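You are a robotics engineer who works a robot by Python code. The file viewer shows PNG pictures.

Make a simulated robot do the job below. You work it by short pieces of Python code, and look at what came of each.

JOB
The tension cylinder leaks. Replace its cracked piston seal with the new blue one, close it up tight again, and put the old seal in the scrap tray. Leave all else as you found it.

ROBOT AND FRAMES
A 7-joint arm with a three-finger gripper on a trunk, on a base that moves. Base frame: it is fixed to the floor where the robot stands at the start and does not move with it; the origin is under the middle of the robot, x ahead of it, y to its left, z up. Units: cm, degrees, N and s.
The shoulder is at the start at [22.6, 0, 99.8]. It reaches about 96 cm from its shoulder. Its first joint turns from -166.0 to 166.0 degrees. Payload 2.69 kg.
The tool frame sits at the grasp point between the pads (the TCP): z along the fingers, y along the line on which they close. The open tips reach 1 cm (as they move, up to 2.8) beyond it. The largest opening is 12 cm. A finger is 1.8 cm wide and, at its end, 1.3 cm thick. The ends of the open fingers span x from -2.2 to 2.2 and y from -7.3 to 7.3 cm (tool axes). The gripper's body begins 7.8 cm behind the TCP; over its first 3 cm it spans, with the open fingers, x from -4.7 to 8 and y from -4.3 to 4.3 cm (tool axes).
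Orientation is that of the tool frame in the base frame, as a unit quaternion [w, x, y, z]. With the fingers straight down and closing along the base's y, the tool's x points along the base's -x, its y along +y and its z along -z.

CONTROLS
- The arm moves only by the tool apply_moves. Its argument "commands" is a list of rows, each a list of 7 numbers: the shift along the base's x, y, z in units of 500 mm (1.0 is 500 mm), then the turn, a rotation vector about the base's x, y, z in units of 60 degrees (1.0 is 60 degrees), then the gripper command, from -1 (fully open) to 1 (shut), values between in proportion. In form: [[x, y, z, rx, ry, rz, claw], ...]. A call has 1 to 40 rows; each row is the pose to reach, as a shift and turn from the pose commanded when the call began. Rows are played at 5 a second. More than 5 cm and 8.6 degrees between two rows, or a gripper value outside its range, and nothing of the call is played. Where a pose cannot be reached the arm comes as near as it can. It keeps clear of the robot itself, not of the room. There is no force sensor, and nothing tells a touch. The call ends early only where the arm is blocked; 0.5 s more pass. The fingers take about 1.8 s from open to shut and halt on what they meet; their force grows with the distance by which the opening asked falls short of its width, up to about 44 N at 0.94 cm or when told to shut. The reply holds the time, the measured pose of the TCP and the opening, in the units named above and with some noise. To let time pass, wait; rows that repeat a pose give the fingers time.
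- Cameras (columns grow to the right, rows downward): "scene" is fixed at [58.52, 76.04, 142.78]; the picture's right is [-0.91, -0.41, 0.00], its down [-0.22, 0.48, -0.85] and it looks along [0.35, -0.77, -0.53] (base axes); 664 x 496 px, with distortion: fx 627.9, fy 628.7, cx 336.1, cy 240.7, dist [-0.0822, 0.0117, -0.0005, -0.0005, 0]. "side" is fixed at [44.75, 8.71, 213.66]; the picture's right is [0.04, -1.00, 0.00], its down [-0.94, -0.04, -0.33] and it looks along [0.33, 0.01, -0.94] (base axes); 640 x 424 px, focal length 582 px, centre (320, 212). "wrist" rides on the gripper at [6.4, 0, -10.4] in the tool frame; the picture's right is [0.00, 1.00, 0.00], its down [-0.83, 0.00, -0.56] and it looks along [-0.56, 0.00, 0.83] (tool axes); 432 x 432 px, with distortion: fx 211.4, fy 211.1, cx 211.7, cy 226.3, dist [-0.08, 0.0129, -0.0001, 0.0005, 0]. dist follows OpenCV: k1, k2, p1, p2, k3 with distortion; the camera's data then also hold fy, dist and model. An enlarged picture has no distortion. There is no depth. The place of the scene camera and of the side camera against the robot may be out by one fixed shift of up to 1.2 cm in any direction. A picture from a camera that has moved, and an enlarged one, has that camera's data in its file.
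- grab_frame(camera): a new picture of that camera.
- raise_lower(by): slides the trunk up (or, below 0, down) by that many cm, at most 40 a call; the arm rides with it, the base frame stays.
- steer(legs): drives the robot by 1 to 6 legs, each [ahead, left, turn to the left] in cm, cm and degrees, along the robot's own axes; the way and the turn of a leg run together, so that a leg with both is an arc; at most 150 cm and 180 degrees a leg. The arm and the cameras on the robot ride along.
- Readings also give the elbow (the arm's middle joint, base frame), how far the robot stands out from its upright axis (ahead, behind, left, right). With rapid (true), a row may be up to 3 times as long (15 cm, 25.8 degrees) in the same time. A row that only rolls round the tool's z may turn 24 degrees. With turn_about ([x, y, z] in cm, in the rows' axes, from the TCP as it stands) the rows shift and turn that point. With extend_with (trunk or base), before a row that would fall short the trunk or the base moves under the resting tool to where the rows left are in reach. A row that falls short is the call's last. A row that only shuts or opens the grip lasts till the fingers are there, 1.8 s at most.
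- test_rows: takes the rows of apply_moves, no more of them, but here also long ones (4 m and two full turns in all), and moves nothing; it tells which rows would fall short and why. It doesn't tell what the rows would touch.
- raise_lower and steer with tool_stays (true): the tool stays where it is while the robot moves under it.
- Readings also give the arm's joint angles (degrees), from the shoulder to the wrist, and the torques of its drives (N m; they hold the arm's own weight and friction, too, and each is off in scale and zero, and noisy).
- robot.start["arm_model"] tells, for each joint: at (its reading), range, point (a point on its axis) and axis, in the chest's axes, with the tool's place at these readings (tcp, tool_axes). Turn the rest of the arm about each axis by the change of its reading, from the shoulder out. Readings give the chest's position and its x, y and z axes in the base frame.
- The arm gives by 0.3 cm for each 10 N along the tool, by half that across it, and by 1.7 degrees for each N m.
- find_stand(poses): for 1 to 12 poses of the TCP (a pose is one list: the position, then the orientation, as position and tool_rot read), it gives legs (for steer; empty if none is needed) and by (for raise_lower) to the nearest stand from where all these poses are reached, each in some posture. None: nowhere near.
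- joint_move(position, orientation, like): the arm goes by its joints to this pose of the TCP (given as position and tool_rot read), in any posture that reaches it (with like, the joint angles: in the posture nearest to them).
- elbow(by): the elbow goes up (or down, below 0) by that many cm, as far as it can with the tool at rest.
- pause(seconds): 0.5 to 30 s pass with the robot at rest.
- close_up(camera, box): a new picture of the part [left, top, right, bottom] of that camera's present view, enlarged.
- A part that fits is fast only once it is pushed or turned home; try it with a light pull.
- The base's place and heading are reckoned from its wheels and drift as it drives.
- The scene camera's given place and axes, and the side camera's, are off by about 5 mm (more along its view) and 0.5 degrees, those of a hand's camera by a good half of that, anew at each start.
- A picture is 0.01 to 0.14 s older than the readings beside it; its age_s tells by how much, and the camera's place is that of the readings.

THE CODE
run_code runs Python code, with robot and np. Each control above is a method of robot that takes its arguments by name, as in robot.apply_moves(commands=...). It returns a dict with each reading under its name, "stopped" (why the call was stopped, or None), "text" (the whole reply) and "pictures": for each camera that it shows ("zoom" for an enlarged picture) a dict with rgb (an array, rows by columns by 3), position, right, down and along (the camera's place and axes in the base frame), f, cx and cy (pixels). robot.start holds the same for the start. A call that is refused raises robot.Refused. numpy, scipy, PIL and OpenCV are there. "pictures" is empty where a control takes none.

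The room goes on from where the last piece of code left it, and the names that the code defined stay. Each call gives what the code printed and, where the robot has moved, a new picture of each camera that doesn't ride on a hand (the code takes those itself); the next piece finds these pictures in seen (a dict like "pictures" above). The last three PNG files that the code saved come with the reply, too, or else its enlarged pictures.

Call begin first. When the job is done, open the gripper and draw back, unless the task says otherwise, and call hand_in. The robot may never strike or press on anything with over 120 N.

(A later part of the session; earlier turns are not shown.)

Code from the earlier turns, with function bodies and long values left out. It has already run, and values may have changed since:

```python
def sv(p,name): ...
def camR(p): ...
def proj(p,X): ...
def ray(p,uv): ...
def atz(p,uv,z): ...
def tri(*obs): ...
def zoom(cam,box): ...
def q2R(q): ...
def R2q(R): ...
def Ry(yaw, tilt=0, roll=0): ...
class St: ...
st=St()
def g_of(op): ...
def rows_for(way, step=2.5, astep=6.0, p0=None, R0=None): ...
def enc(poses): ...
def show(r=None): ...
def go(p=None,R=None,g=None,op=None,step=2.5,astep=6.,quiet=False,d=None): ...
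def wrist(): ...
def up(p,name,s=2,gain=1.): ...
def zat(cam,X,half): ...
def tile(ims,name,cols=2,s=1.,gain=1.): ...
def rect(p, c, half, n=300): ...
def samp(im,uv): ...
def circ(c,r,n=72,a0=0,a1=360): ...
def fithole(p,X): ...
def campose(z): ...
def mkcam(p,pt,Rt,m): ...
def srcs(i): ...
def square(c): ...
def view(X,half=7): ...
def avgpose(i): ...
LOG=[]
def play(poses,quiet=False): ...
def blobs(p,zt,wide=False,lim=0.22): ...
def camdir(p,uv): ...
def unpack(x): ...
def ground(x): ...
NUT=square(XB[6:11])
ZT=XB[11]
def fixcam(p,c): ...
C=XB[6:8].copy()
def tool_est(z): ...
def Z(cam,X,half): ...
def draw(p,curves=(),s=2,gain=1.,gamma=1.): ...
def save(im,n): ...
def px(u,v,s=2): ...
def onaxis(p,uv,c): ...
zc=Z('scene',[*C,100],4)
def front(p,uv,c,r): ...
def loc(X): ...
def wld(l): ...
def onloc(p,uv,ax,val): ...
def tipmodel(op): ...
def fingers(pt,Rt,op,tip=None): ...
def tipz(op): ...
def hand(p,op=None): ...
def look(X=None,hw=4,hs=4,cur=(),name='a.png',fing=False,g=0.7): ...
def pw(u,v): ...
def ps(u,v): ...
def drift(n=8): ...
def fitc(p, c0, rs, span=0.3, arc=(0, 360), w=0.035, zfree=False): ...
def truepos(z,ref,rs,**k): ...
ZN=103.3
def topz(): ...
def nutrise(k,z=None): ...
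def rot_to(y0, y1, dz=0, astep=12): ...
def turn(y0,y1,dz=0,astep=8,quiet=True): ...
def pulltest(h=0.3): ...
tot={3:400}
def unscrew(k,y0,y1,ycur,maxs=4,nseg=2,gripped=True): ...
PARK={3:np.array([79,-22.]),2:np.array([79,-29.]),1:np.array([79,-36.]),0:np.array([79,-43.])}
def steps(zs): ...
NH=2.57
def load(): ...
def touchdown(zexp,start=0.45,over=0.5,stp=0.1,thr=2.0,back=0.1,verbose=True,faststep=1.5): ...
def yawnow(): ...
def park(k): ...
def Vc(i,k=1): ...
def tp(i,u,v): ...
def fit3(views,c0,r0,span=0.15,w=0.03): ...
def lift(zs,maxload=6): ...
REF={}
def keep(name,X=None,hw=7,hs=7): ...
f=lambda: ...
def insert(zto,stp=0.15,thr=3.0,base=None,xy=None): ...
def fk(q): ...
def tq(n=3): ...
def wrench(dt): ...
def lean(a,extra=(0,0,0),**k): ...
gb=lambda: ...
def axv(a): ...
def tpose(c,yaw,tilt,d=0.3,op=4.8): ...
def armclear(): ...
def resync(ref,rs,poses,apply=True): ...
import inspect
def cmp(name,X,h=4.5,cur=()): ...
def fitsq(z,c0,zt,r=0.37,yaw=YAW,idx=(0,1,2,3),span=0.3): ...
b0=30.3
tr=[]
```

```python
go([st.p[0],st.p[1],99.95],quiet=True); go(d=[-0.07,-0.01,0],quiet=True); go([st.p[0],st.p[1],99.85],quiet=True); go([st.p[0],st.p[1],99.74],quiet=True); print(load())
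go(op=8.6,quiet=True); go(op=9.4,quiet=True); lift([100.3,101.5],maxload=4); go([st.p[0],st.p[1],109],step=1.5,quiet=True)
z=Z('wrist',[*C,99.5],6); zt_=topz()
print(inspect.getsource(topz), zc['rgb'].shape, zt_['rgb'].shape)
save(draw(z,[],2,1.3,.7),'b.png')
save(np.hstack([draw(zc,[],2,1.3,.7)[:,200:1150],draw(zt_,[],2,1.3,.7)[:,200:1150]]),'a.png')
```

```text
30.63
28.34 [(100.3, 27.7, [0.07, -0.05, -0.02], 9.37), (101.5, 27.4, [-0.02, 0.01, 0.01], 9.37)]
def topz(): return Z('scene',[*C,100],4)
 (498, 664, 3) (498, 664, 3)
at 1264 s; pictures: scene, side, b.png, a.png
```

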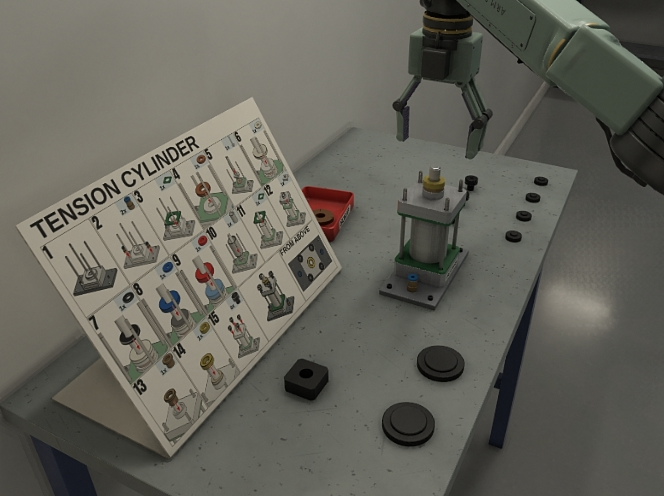

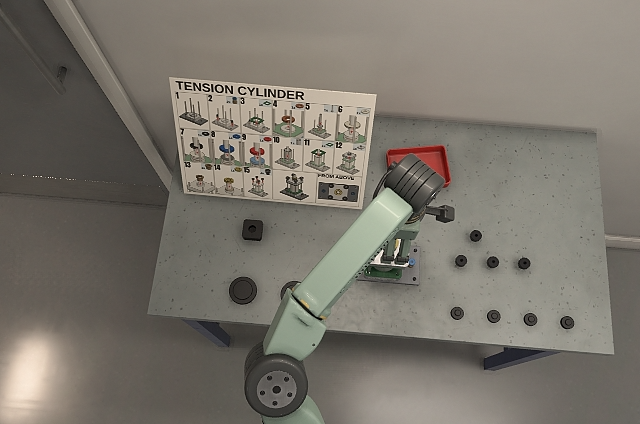

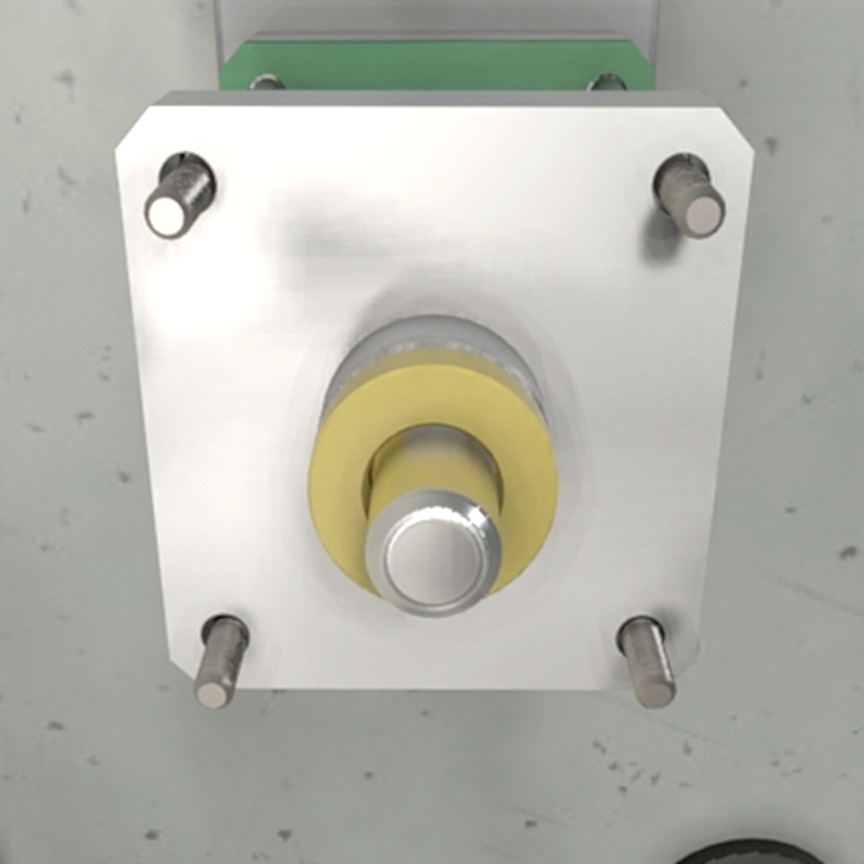

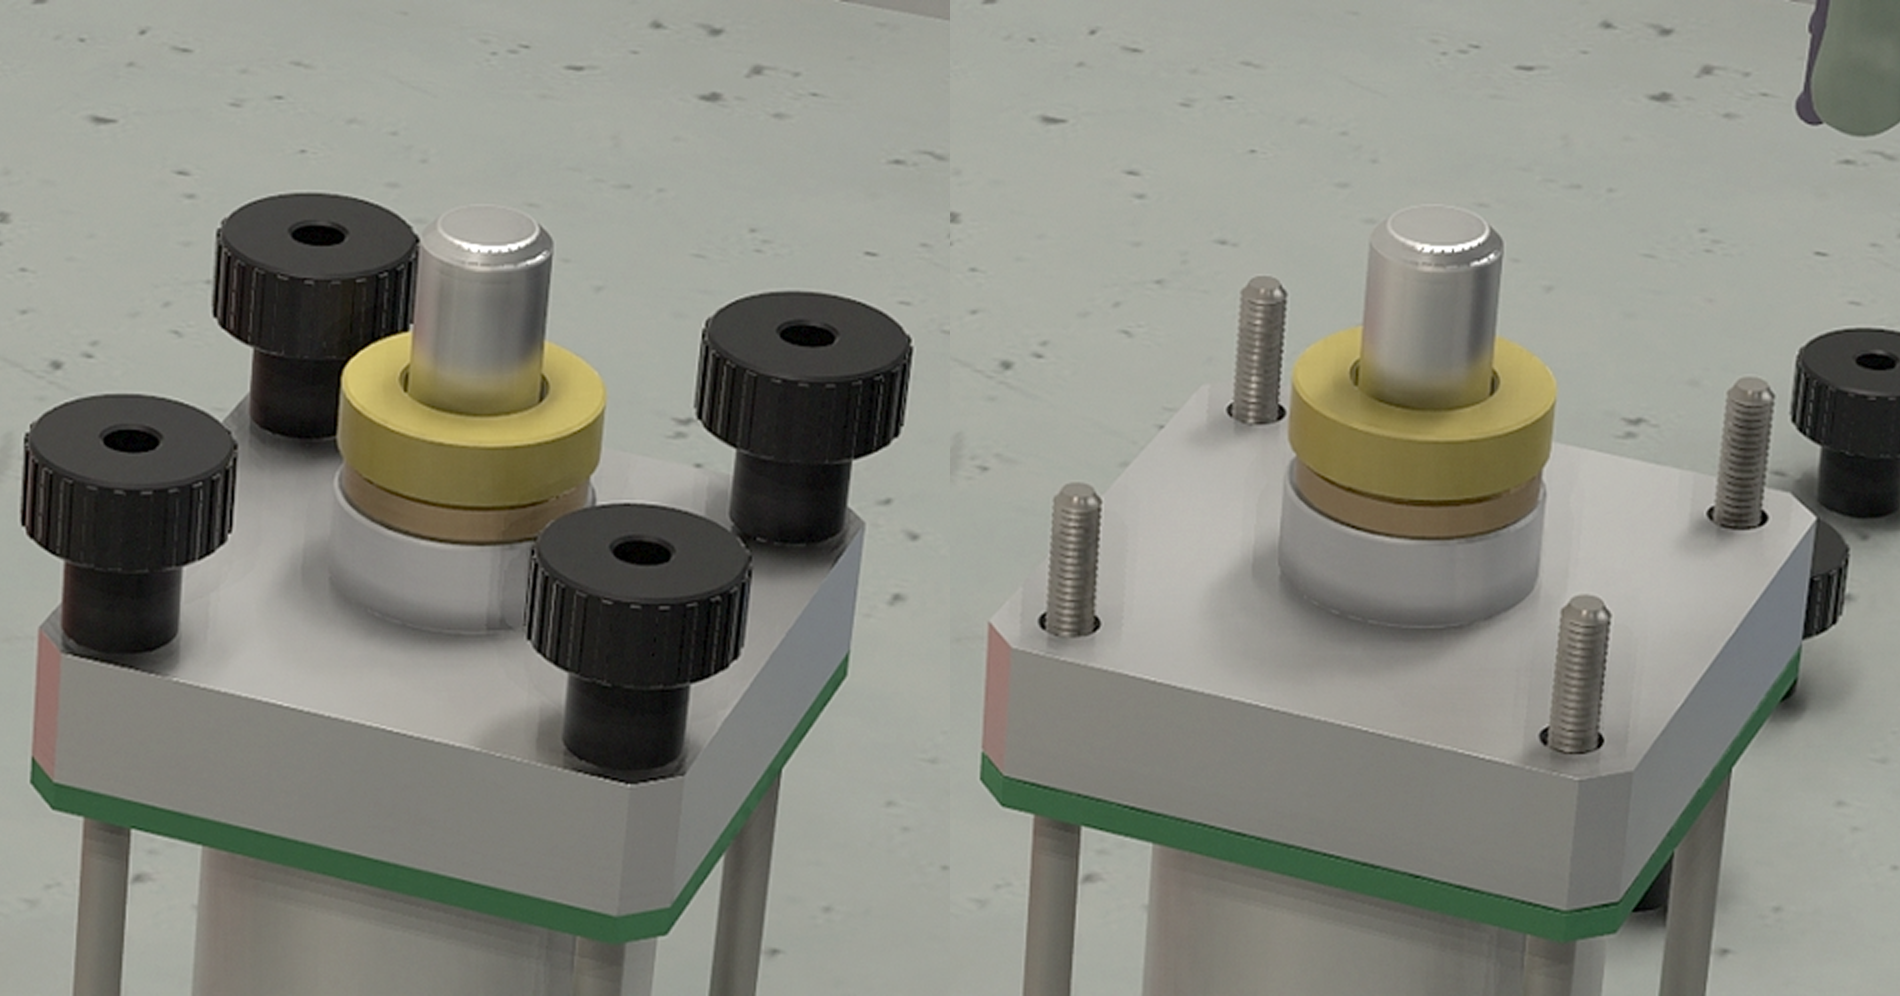

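```python
cc,yw,sc,P=fitsq(z,np.array([*C,98.95]),98.95); print('holes',cc,yw,sc)
cc2,yw2,sc2,P2=fitsq(z,np.array([*C,100.9]),100.9,r=0.17); print('tips',cc2,yw2,sc2)
go([C[0]-0.04,C[1],107],op=2.0,quiet=True); go([st.p[0],st.p[1],105],step=1,quiet=True)
b0=(lambda t:t[1]-t[2])(tq(2)); tr=[]; zz=105.0
while zz>103.3:
    zz-=0.15; go([st.p[0],st.p[1],zz],quiet=True); tr.append((round(zz,2),round(float(load()-b0),1),round(float(LOG[-1][1][2]),2)))
    if load()<b0-12: break
print(tr)
z2=topz()
go([st.p[0],st.p[1],105.2],step=0.5,quiet=True); go(op=3.8,quiet=True); go([st.p[0],st.p[1],103.7],step=0.5,quiet=True); print(load()-b0)
go(op=3.3,quiet=True); go(op=2.45); tr=[]
for zz in [103.8,103.9,104.0,104.1]:
    go([st.p[0],st.p[1],zz],quiet=True); tr.append((round(zz,2),round(float(load()-b0),1),round(float(LOG[-1][1][2]),2)))
    if load()-b0>5: break
print(tr); z3=topz()
save(np.hstack([draw(z2,[],2,1.3,.7)[:,200:1150],draw(z3,[],2,1.3,.7)[:,200:1150]]),'a.png')
```

```text
holes [78.338 -4.539] -3.2317066800216945 1.002770274126161
tips [78.279 -4.503] -2.468658966925231 1.0006474400388874
[(104.85, -0.9, 0.19), (104.7, -0.9, 0.15), (104.55, -1.3, 0.08), (104.4, -1.6, 0.17), (104.25, -3.8, 0.32), (104.1, -5.8, 0.47), (103.95, -8.5, 0.61), (103.8, -9.7, 0.76), (103.65, -12.4, 0.9)]
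-1.1999999999999957
t 1275.2 p [78.32, -4.45, 103.74] ypr [86.76 -0.   -0.16] err [0.04 0.02 0.04] op 3.11 j [-37.8, 113.9, 82.7, 77.4, 67.9, 101.6, 49.7] tq [-0.49, 19.26, -8.46, -1.15, -0.25, 0.43, 0.46] stop None
[(103.8, 1.4, -0.06), (103.9, 2.6, 0.1), (104.0, 2.7, 0.05), (104.1, 2.8, 0.02)]
at 1278 s; pictures: scene, side, a.png
```

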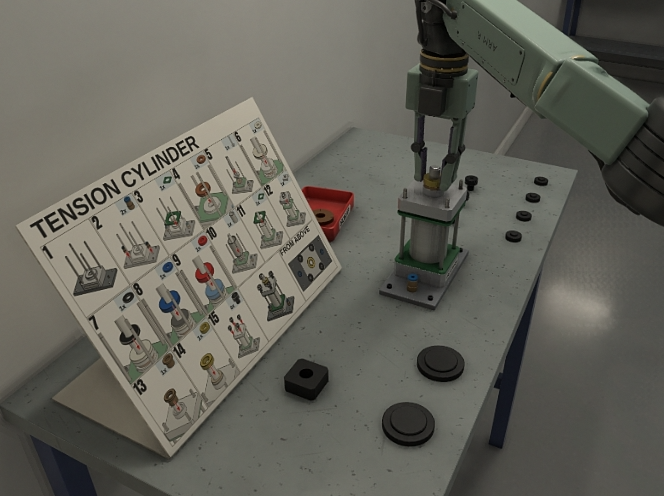

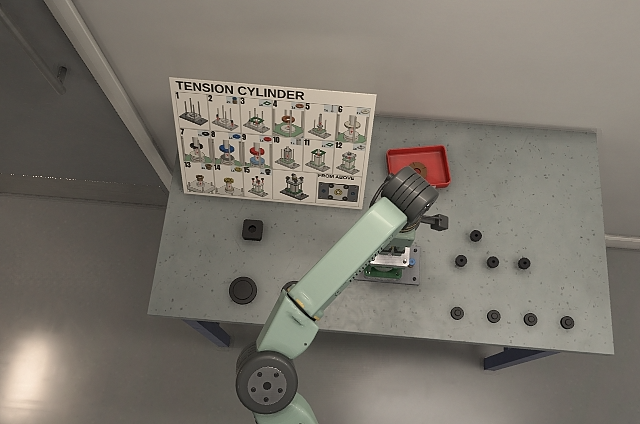

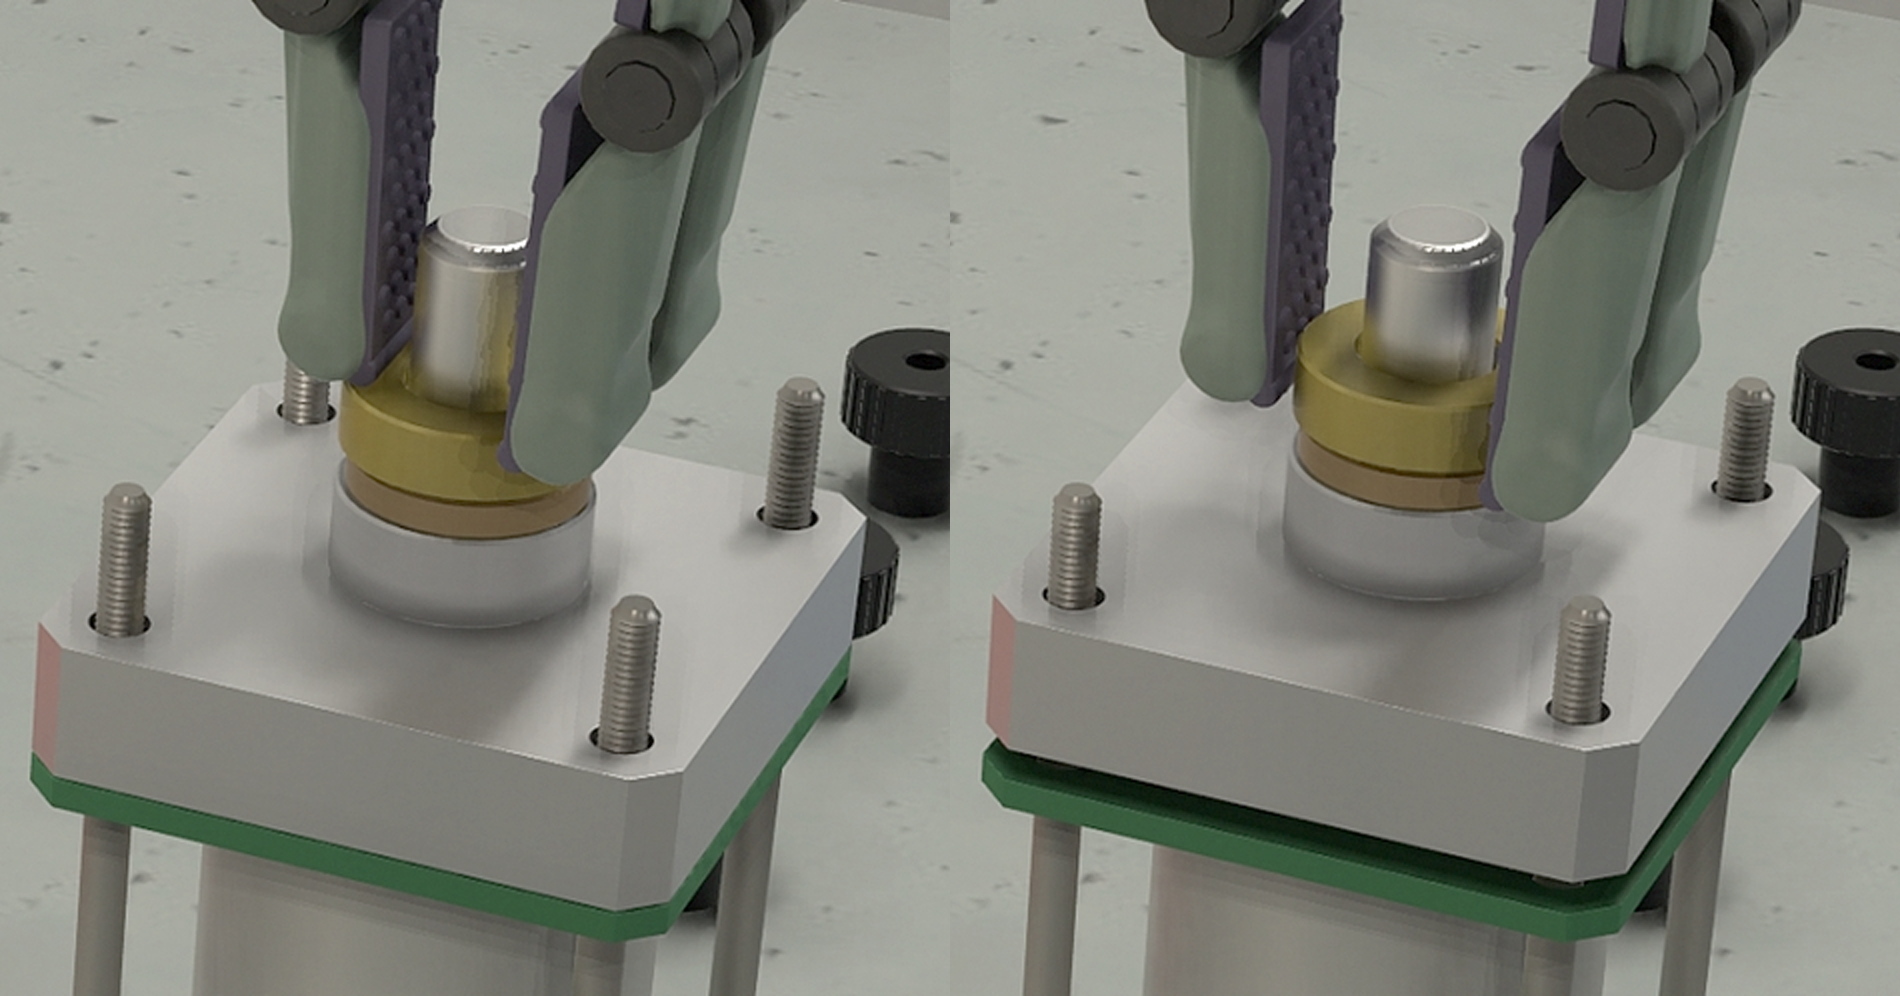

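```python
go(d=[0.01,0.045,0],quiet=True)
for zz in [103.9,103.7,103.5,103.3,103.68]:
    go([st.p[0],st.p[1],zz],quiet=True); print(zz,round(load()-b0,1),LOG[-1][1])
go(op=3.4,quiet=True); go(op=4,quiet=True); go([st.p[0],st.p[1],109],step=1.2,quiet=True)
z3=topz()
save(np.hstack([draw(zc,[],2,1.3,.7)[:,200:1150],draw(z3,[],2,1.3,.7)[:,200:1150]]),'a.png')
print(PARK,NH,ZN,tot)
go([79,-20,108],90,astep=8,quiet=True); go([*PARK[1],96],quiet=True); go([*PARK[1],93])
z=Z('wrist',[*PARK[1],ZT+NH],4); c,s=fitc(z,[*PARK[1],ZT+NH],[(0.355,0),(1.2,0)]); print(c,s); save(draw(z,[circ(c,1.2,36)],2,1.3,.7),'b.png')
```

```text
103.9 2.0 [ 0.122 -0.113  0.1  ]
103.7 3.1 [ 0.032 -0.013 -0.01 ]
103.5 -4.0 [ 0.022 -0.003  0.17 ]
103.3 -6.2 [ 0.032 -0.003  0.37 ]
103.68 -1.8 [ 0.032 -0.003 -0.01 ]
{3: array([ 79., -22.]), 2: array([ 79., -29.]), 1: array([ 79., -36.]), 0: array([ 85. , -25.5])} 2.57 103.3 {3: np.float64(1500.0), 2: np.float64(1485.0), 1: np.float64(1620.0), 0: np.float64(1470.0)}
t 1289.0 p [78.99, -35.9, 93.0] ypr [89.76  0.08 -0.08] err [-0.01  0.1   0.  ] op 4.01 j [6.9, 104.6, 95.5, 50.5, 75.3, 95.0, 32.9] tq [-0.62, 23.93, -6.73, -0.62, 0.09, 0.19, 0.41] stop None
[ 78.866 -35.97   87.453] 0.5782211
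at 1289 s; pictures: scene, side, a.png, b.png
```

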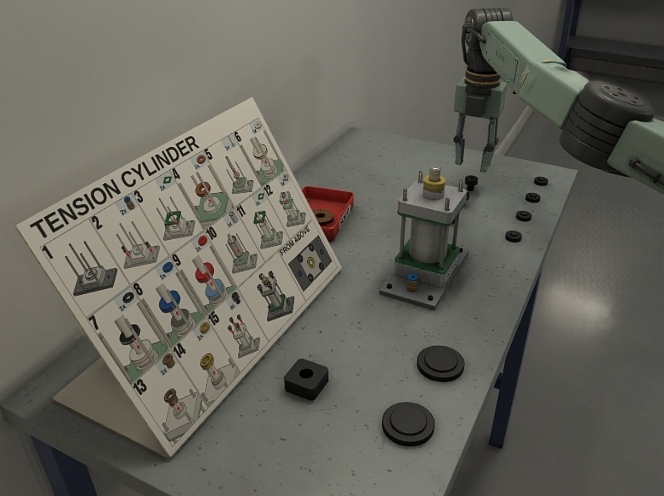

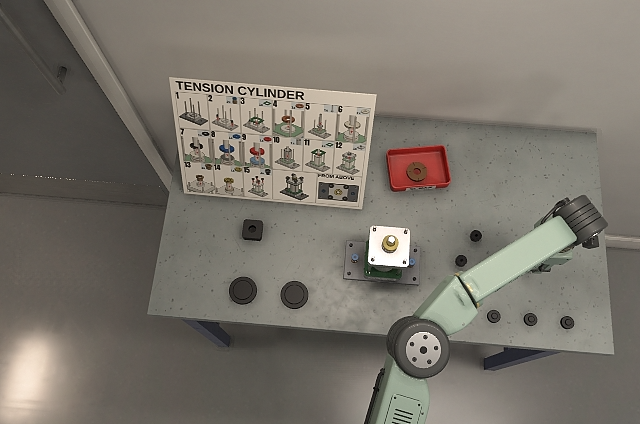

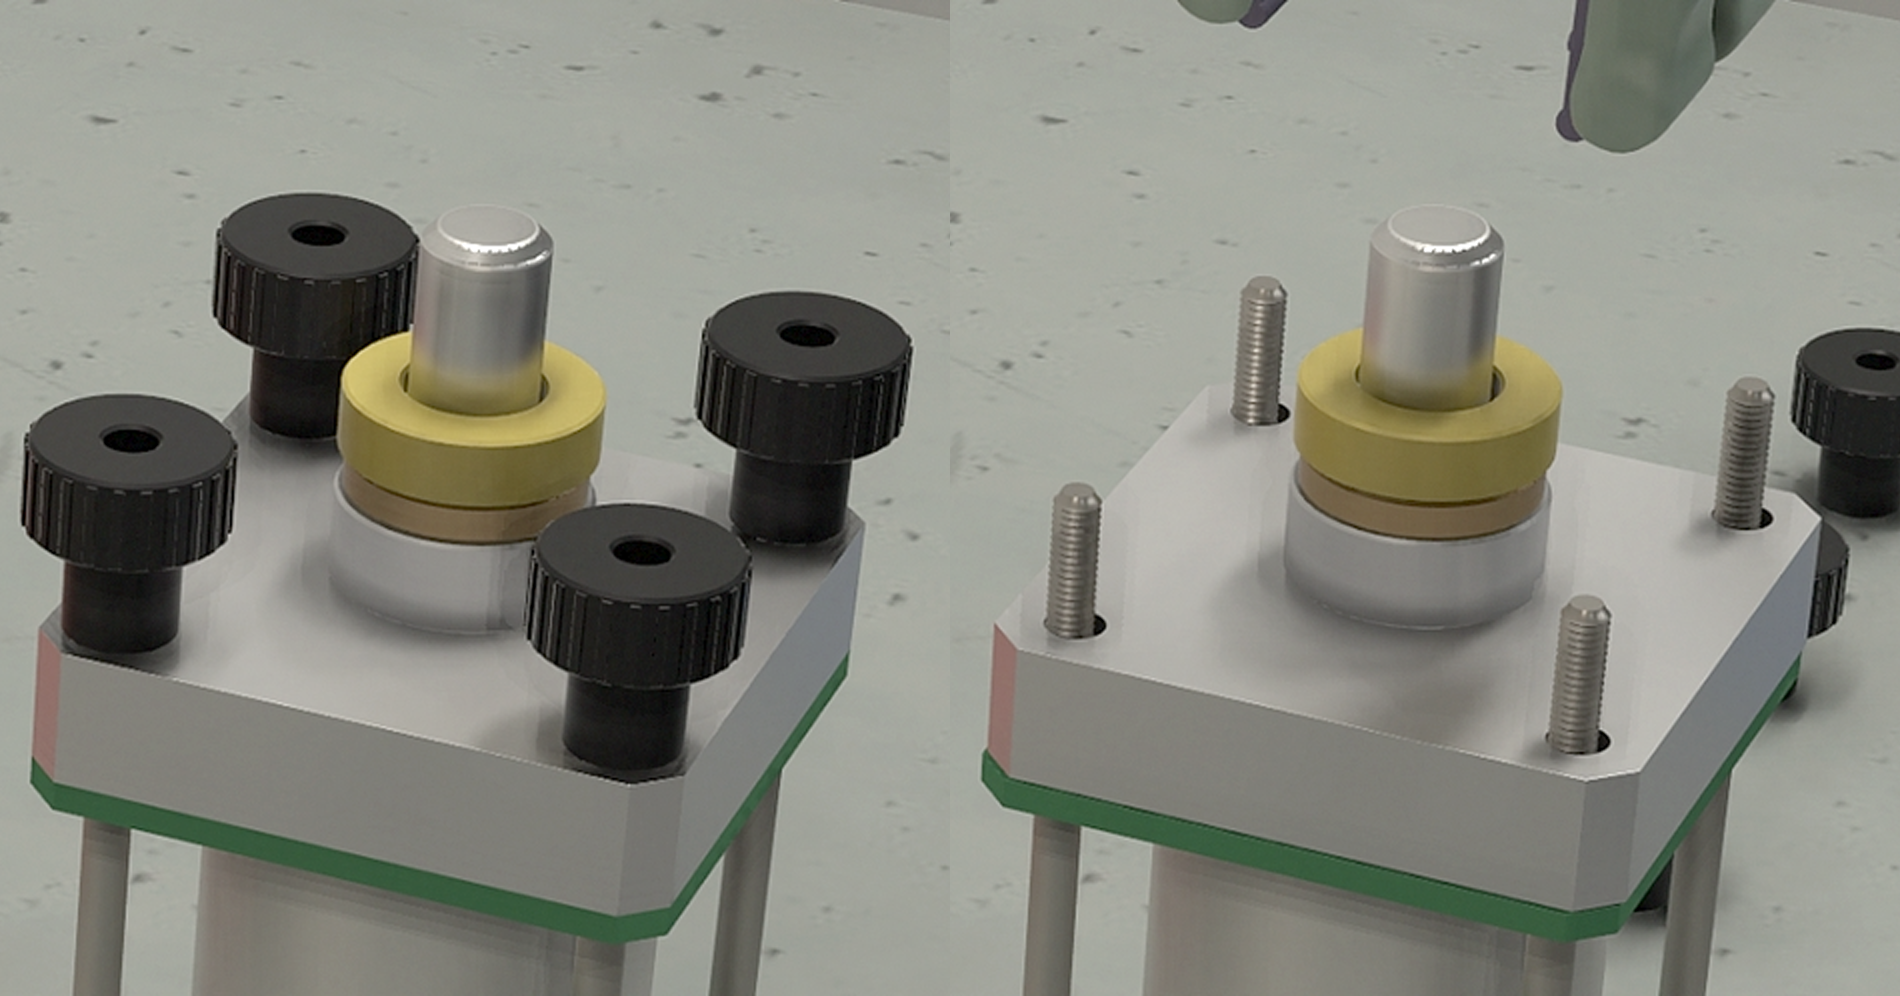

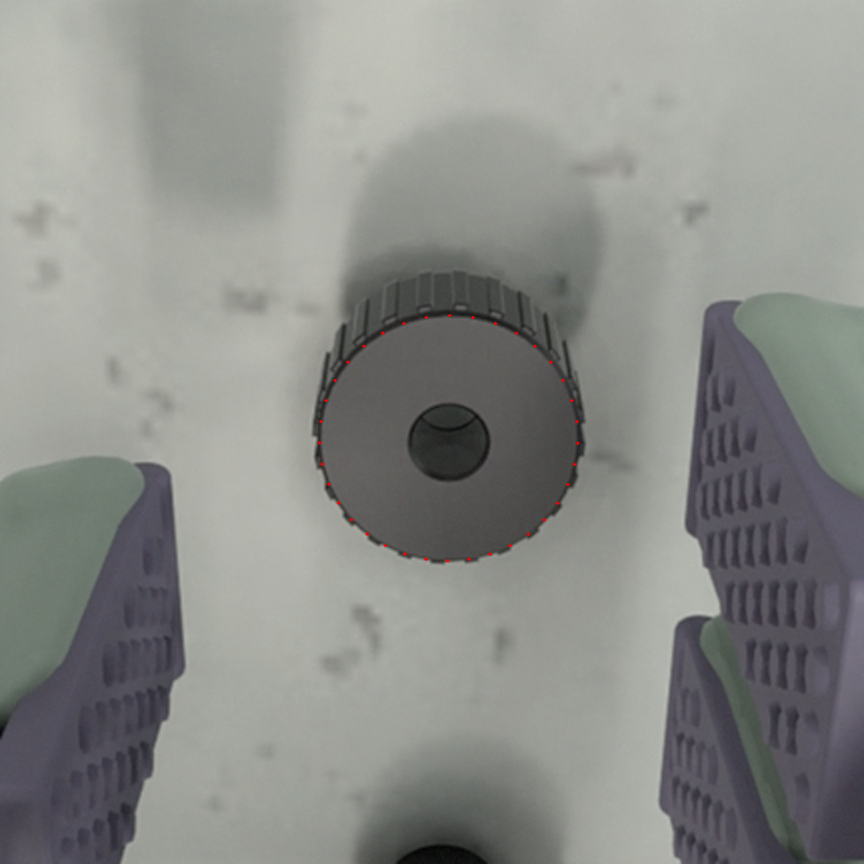

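```python
def picknut(k,measured=None):
    if measured is None:
        go([79,-20,108],90,op=4,astep=8,quiet=True); go([*PARK[k],96],quiet=True); go([*PARK[k],93],quiet=True)
        z=Z('wrist',[*PARK[k],ZT+NH],4); c,s=fitc(z,[*PARK[k],ZT+NH],[(0.355,0),(1.2,0)]); print('nut at',c,s); assert s>0.45
    else: c=measured
    go([c[0]-0.02,c[1],89.2],step=1,quiet=True); go(op=2.8,quiet=True); go(g=1)
    go([st.p[0],st.p[1],90.5],step=0.6,quiet=True); go([*PARK[k],96],quiet=True); go([79,-20,108.5],quiet=True)
def nutalign(k,name='a.png'):
    tip=np.array([NUT[k][0],NUT[k][1],100.9]); top=st.p-[0,0,1.75]
    z=Z('wrist',(tip+top)/2,4)
    c1,s1=fitc(z,top,[(0.355,0),(1.2,0)]); c2,s2=fitc(z,tip,[(0.17,0)],w=0.025)
    print('nut',c1,round(float(s1),2),'in hand',c1-z['tcp'],'tip',c2,round(float(s2),2),'corr',(c2-c1)[:2])
    zs_=Z('scene',(tip+top)/2,4.5)
    cur=[circ(c1,1.2,36),circ(c2,0.17,12),circ(c1-[0,0,NH],0.65,24)]
    save(np.hstack([draw(z,cur,2,1.3,.7),draw(zs_,cur,2,1.3,.7)[60:924,250:1100]]),name)
    return (c2-c1)[:2]
picknut(1,c)
go([NUT[1][0]-0.03,NUT[1][1],108.5],quiet=True); turn(90,300,astep=20); show(st.last)
corr=nutalign(1)
```

```text
t 1291.8 p [78.94, -36.01, 89.26] ypr [89.68  0.08 -0.08] err [ 0.09 -0.04  0.06] op 2.32 j [5.6, 102.0, 96.6, 53.8, 76.6, 91.7, 31.3] tq [-0.85, 24.31, -7.6, -1.22, 0.03, 0.19, 0.46] stop None
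t 1300.2 p [81.35, -7.84, 108.47] ypr [-60.1    0.06   0.1 ] err [ 0.04 -0.03 -0.03] op 2.32 j [-26.1, 122.3, 94.0, 60.3, 59.8, 102.4, -156.3] tq [0.05, 20.56, -6.67, -2.95, 0.23, 0.35, 0.5] stop None
nut [ 81.396  -7.781 106.75 ] 0.6 in hand [ 0.02   0.029 -1.729] tip [ 81.336  -7.781 100.9  ] 0.47 corr [-0.06  0.  ]
at 1300 s; pictures: scene, side, a.png
```

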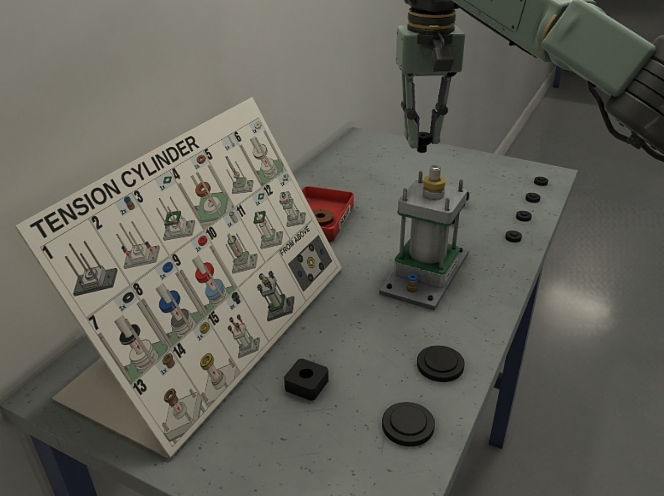

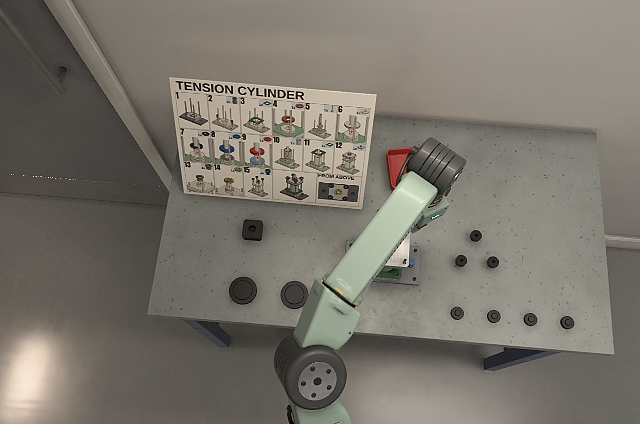

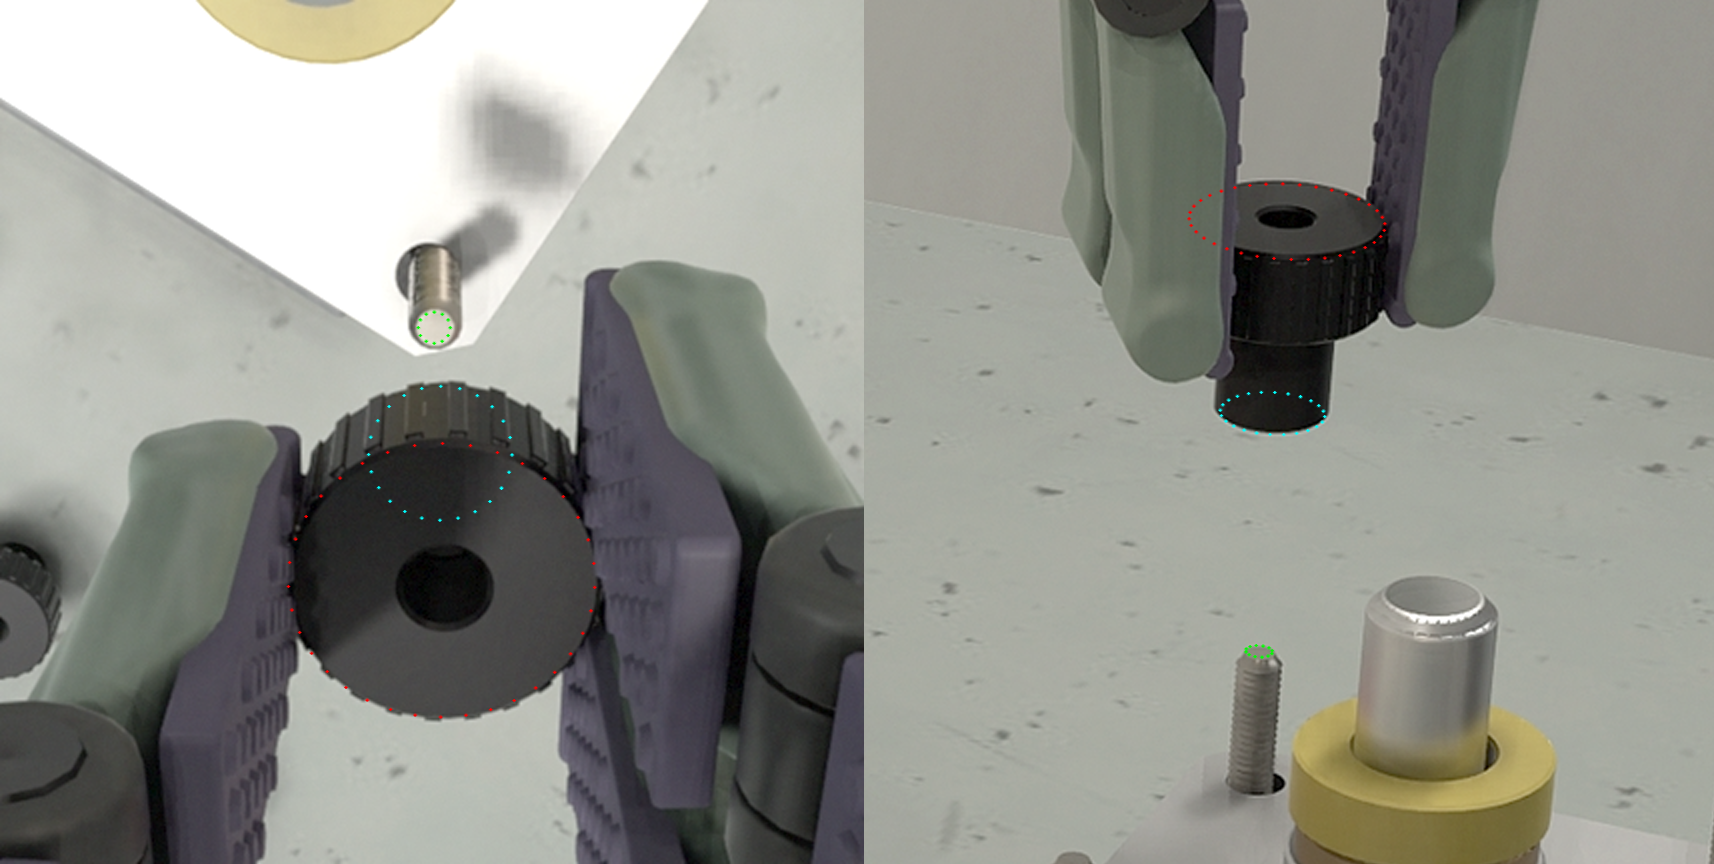

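```python
go(d=[*corr,0],quiet=True); go([st.p[0],st.p[1],105.8],step=1,quiet=True)
ok=insert(103.0,stp=0.12,thr=2.0)
a,b=look([*NUT[1][:2],100.8],3.5,4)
```

```text
contact 27.6 [(105.68, 27.2, 0.18), (105.56, 27.7, 0.04), (105.44, 27.6, 0.01), (105.32, 27.4, 0.13), (105.2, 27.4, 0.01), (105.08, 27.9, 0.01), (104.96, 27.9, 0.0), (104.84, 27.3, 0.12), (104.72, 27.1, 0.14), (104.6, 28.8, -0.03), (104.48, 27.7, 0.01), (104.36, 27.6, 0.13), (104.24, 27.8, -0.03), (104.12, 28.4, 0.09), (104.0, 28.3, 0.01), (103.88, 27.9, -0.01), (103.76, 27.0, 0.11), (103.64, 29.2, 0.02), (103.52, 25.9, 0.14), (103.4, 23.9, 0.26)]
at 1310 s; pictures: scene, side, a.png
```

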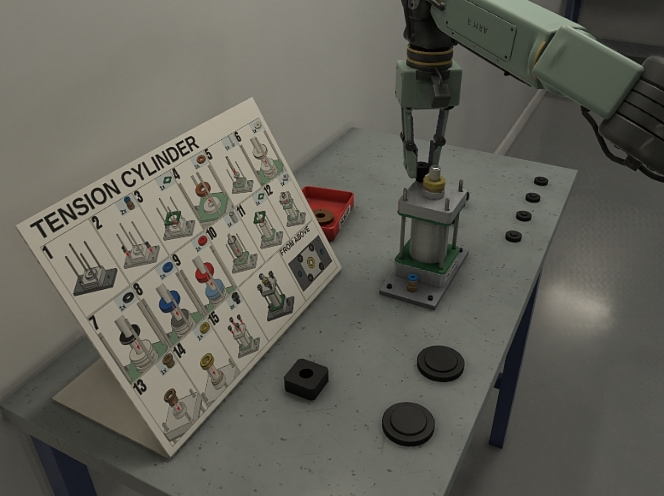

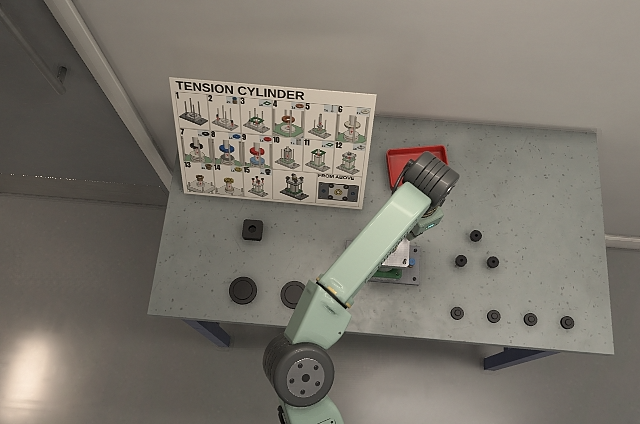

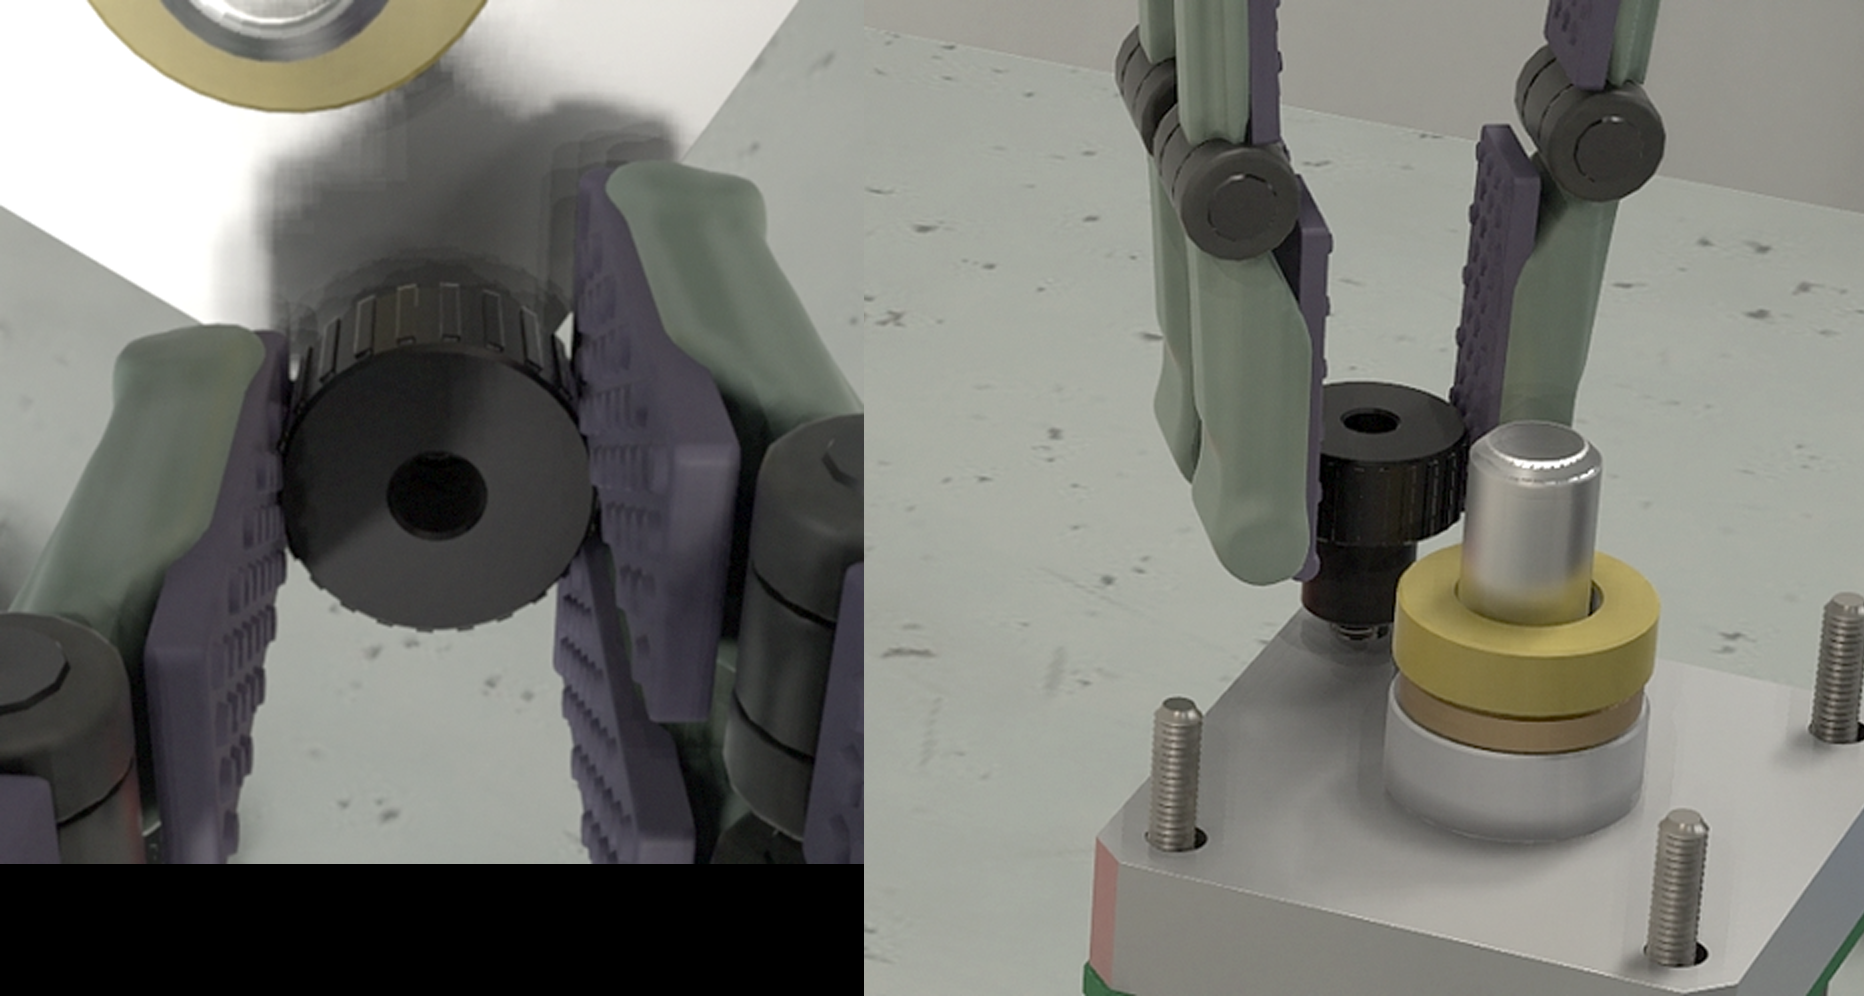

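```python
dn={k:0. for k in range(4)}; XY={}
XY[1]=st.p[:2].copy()
go([*XY[1],103.55],quiet=True)
for a_,b_ in [(300,240),(240,180),(180,120)]:
    turn(a_,b_,dz=(b_-a_)/3600); dn[1]+=a_-b_; print(dn[1],st.last['joint torques'][6],round(load(),1),LOG[-1][1],LOG[-1][2],st.last['opening'])
go(d=[0,0,0.08],quiet=True); l0=load(); print(pulltest(0.25),load()-l0); go(d=[0,0,-0.25],quiet=True)
go(op=3.6,quiet=True); go([*XY[1],105.8],step=1.2,quiet=True); print(nutrise(1))
a,b=look([*NUT[1][:2],100.8],3.5,4)
```

```text
60.0 0.46 26.1 [0.074 0.021 0.177] [ 0.156 -0.042 -0.155] 2.32
120.0 0.51 26.7 [0.124 0.061 0.173] [-0.    -0.229  0.115] 2.32
180.0 0.46 26.7 [0.054 0.051 0.1  ] [-0.073 -0.355  0.098] 2.32
(0.0, 1.9599999999999973) 2.6899999999999977
(np.float64(0.353), np.float64(1.0), 0.93)
at 1319 s; pictures: scene, side, a.png
```

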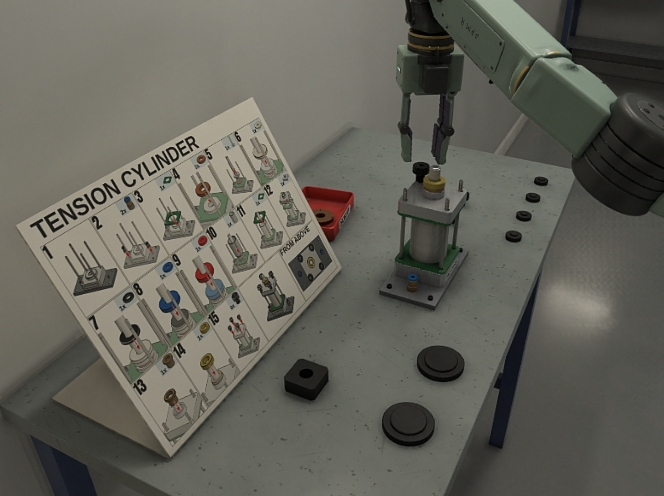

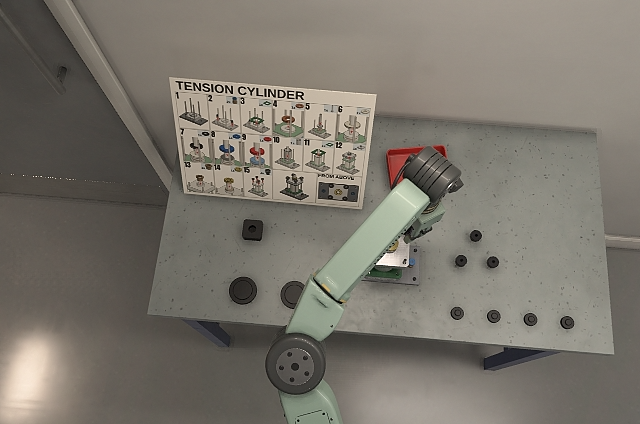

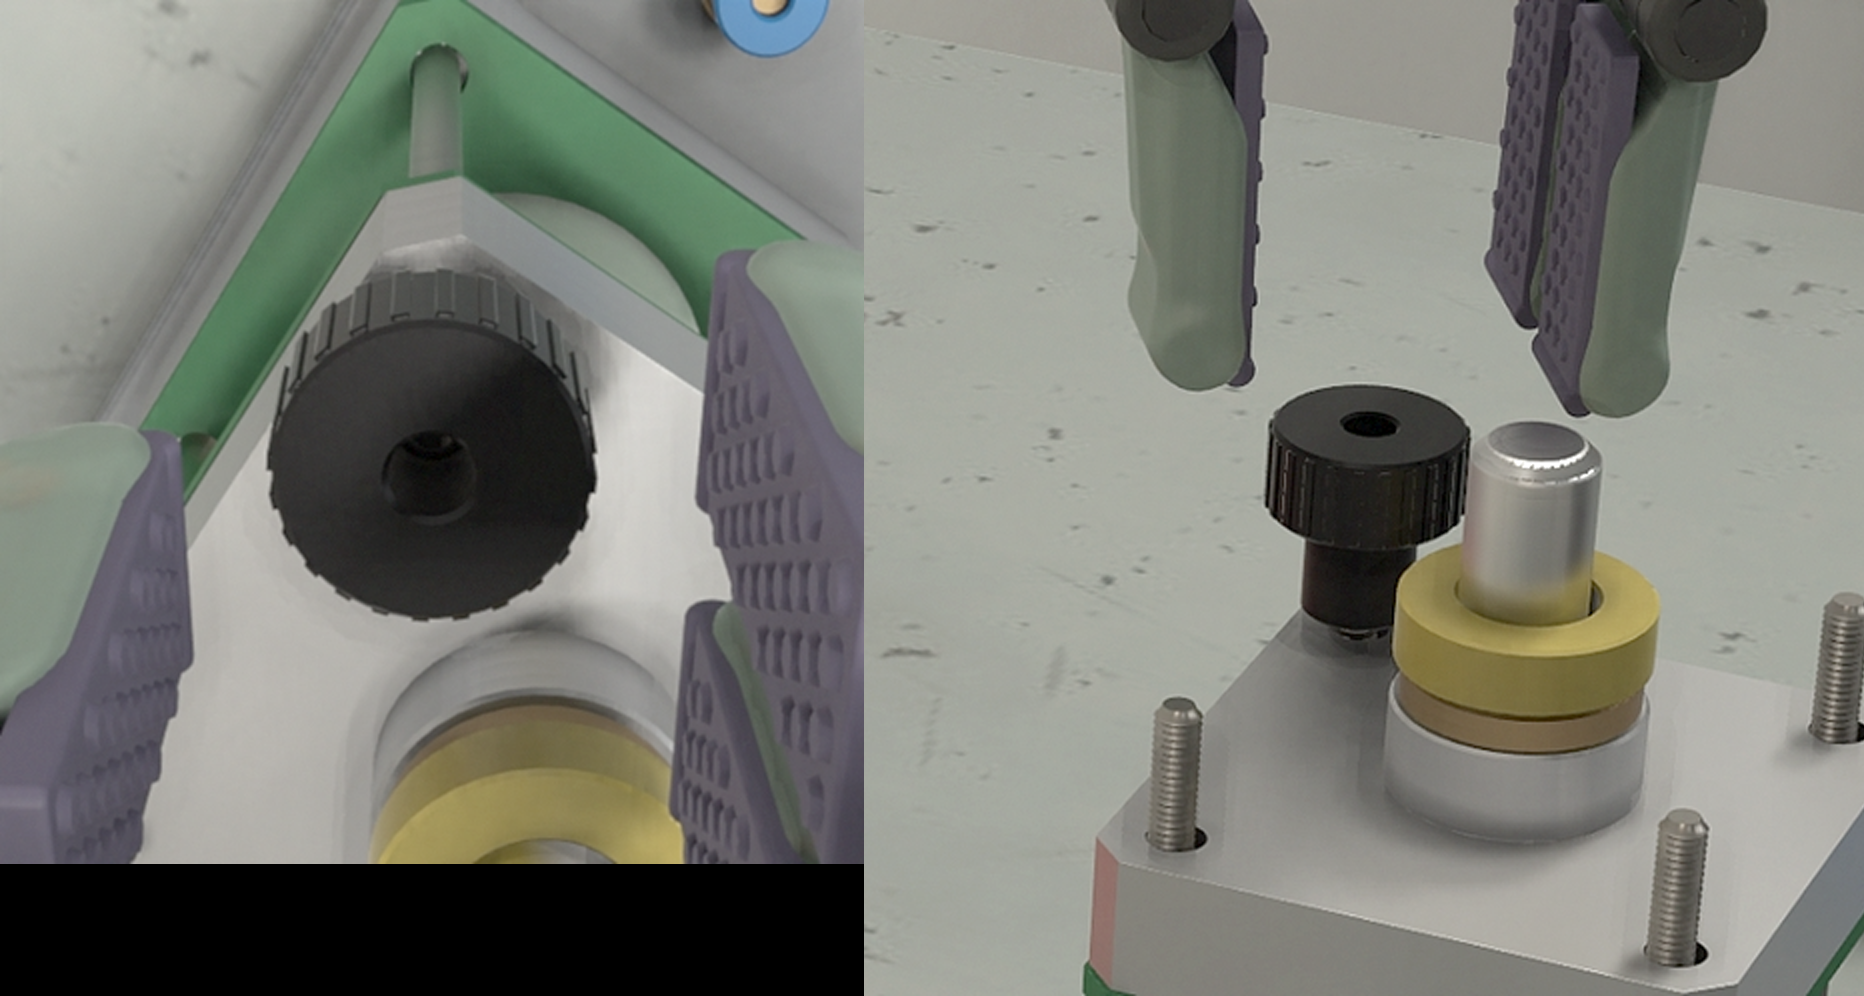

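```python
RNG={3:(232,32),2:(145,-20),1:(300,120),0:(296,208)}
def stroke(k,ycur,deg=None,seg=None,verbose=False):
    y0,y1=RNG[k]
    if deg is not None: y1=max(y1,y0-deg)
    rise=max(0,0.40-dn[k]/3600)
    if abs(ycur-y0)>0.1: turn(ycur,y0,astep=20)
    go([*XY[k],103.28+rise],step=1,quiet=True); go(g=1,quiet=True)
    n_=1 if seg is None else int(np.ceil((y0-y1)/seg)); ys=np.linspace(y0,y1,n_+1); out=[]
    for a_,b_ in zip(ys[:-1],ys[1:]):
        turn(a_,b_,dz=(b_-a_)/3600 if rise>0 else 0); dn[k]+=a_-b_
        out.append((round(dn[k]),st.last['joint torques'][6],round(load(),1),round(float(LOG[-1][2][2]),2),st.last['opening']))
    go(op=3.6,quiet=True); go([*XY[k],105.7],step=1.2,quiet=True)
    print(k,out,'rise',[float(v) for v in nutrise(k)])
    return y1
ycur=120
for i in range(6): ycur=stroke(1,ycur,seg=90)
a,b=look([*NUT[1][:2],100.8],3.5,4)
```

```text
1 [(270, 0.45, 28.6, -0.2, 2.34), (360, 0.47, 27.4, -0.0, 2.34)] rise [0.298, 0.75, 0.93]
1 [(450, 0.54, 28.2, -0.09, 2.29), (540, 0.48, 27.6, -0.16, 2.29)] rise [0.249, 0.5, 0.93]
1 [(630, 0.47, 29.1, -0.09, 2.34), (720, 0.49, 29.2, -0.1, 2.34)] rise [0.201, 0.5, 0.92]
1 [(810, 0.48, 29.4, -0.34, 2.3), (900, 0.42, 29.7, 0.16, 2.3)] rise [0.152, 0.25, 0.92]
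1 [(990, 0.45, 29.0, 0.02, 2.33), (1080, 0.46, 30.0, -0.1, 2.33)] rise [0.104, 0.25, 0.92]
1 [(1170, 0.48, 29.5, -0.2, 2.33), (1260, 0.38, 29.6, -0.0, 2.33)] rise [0.055, 0.0, 0.93]
at 1386 s; pictures: scene, side, a.png
```

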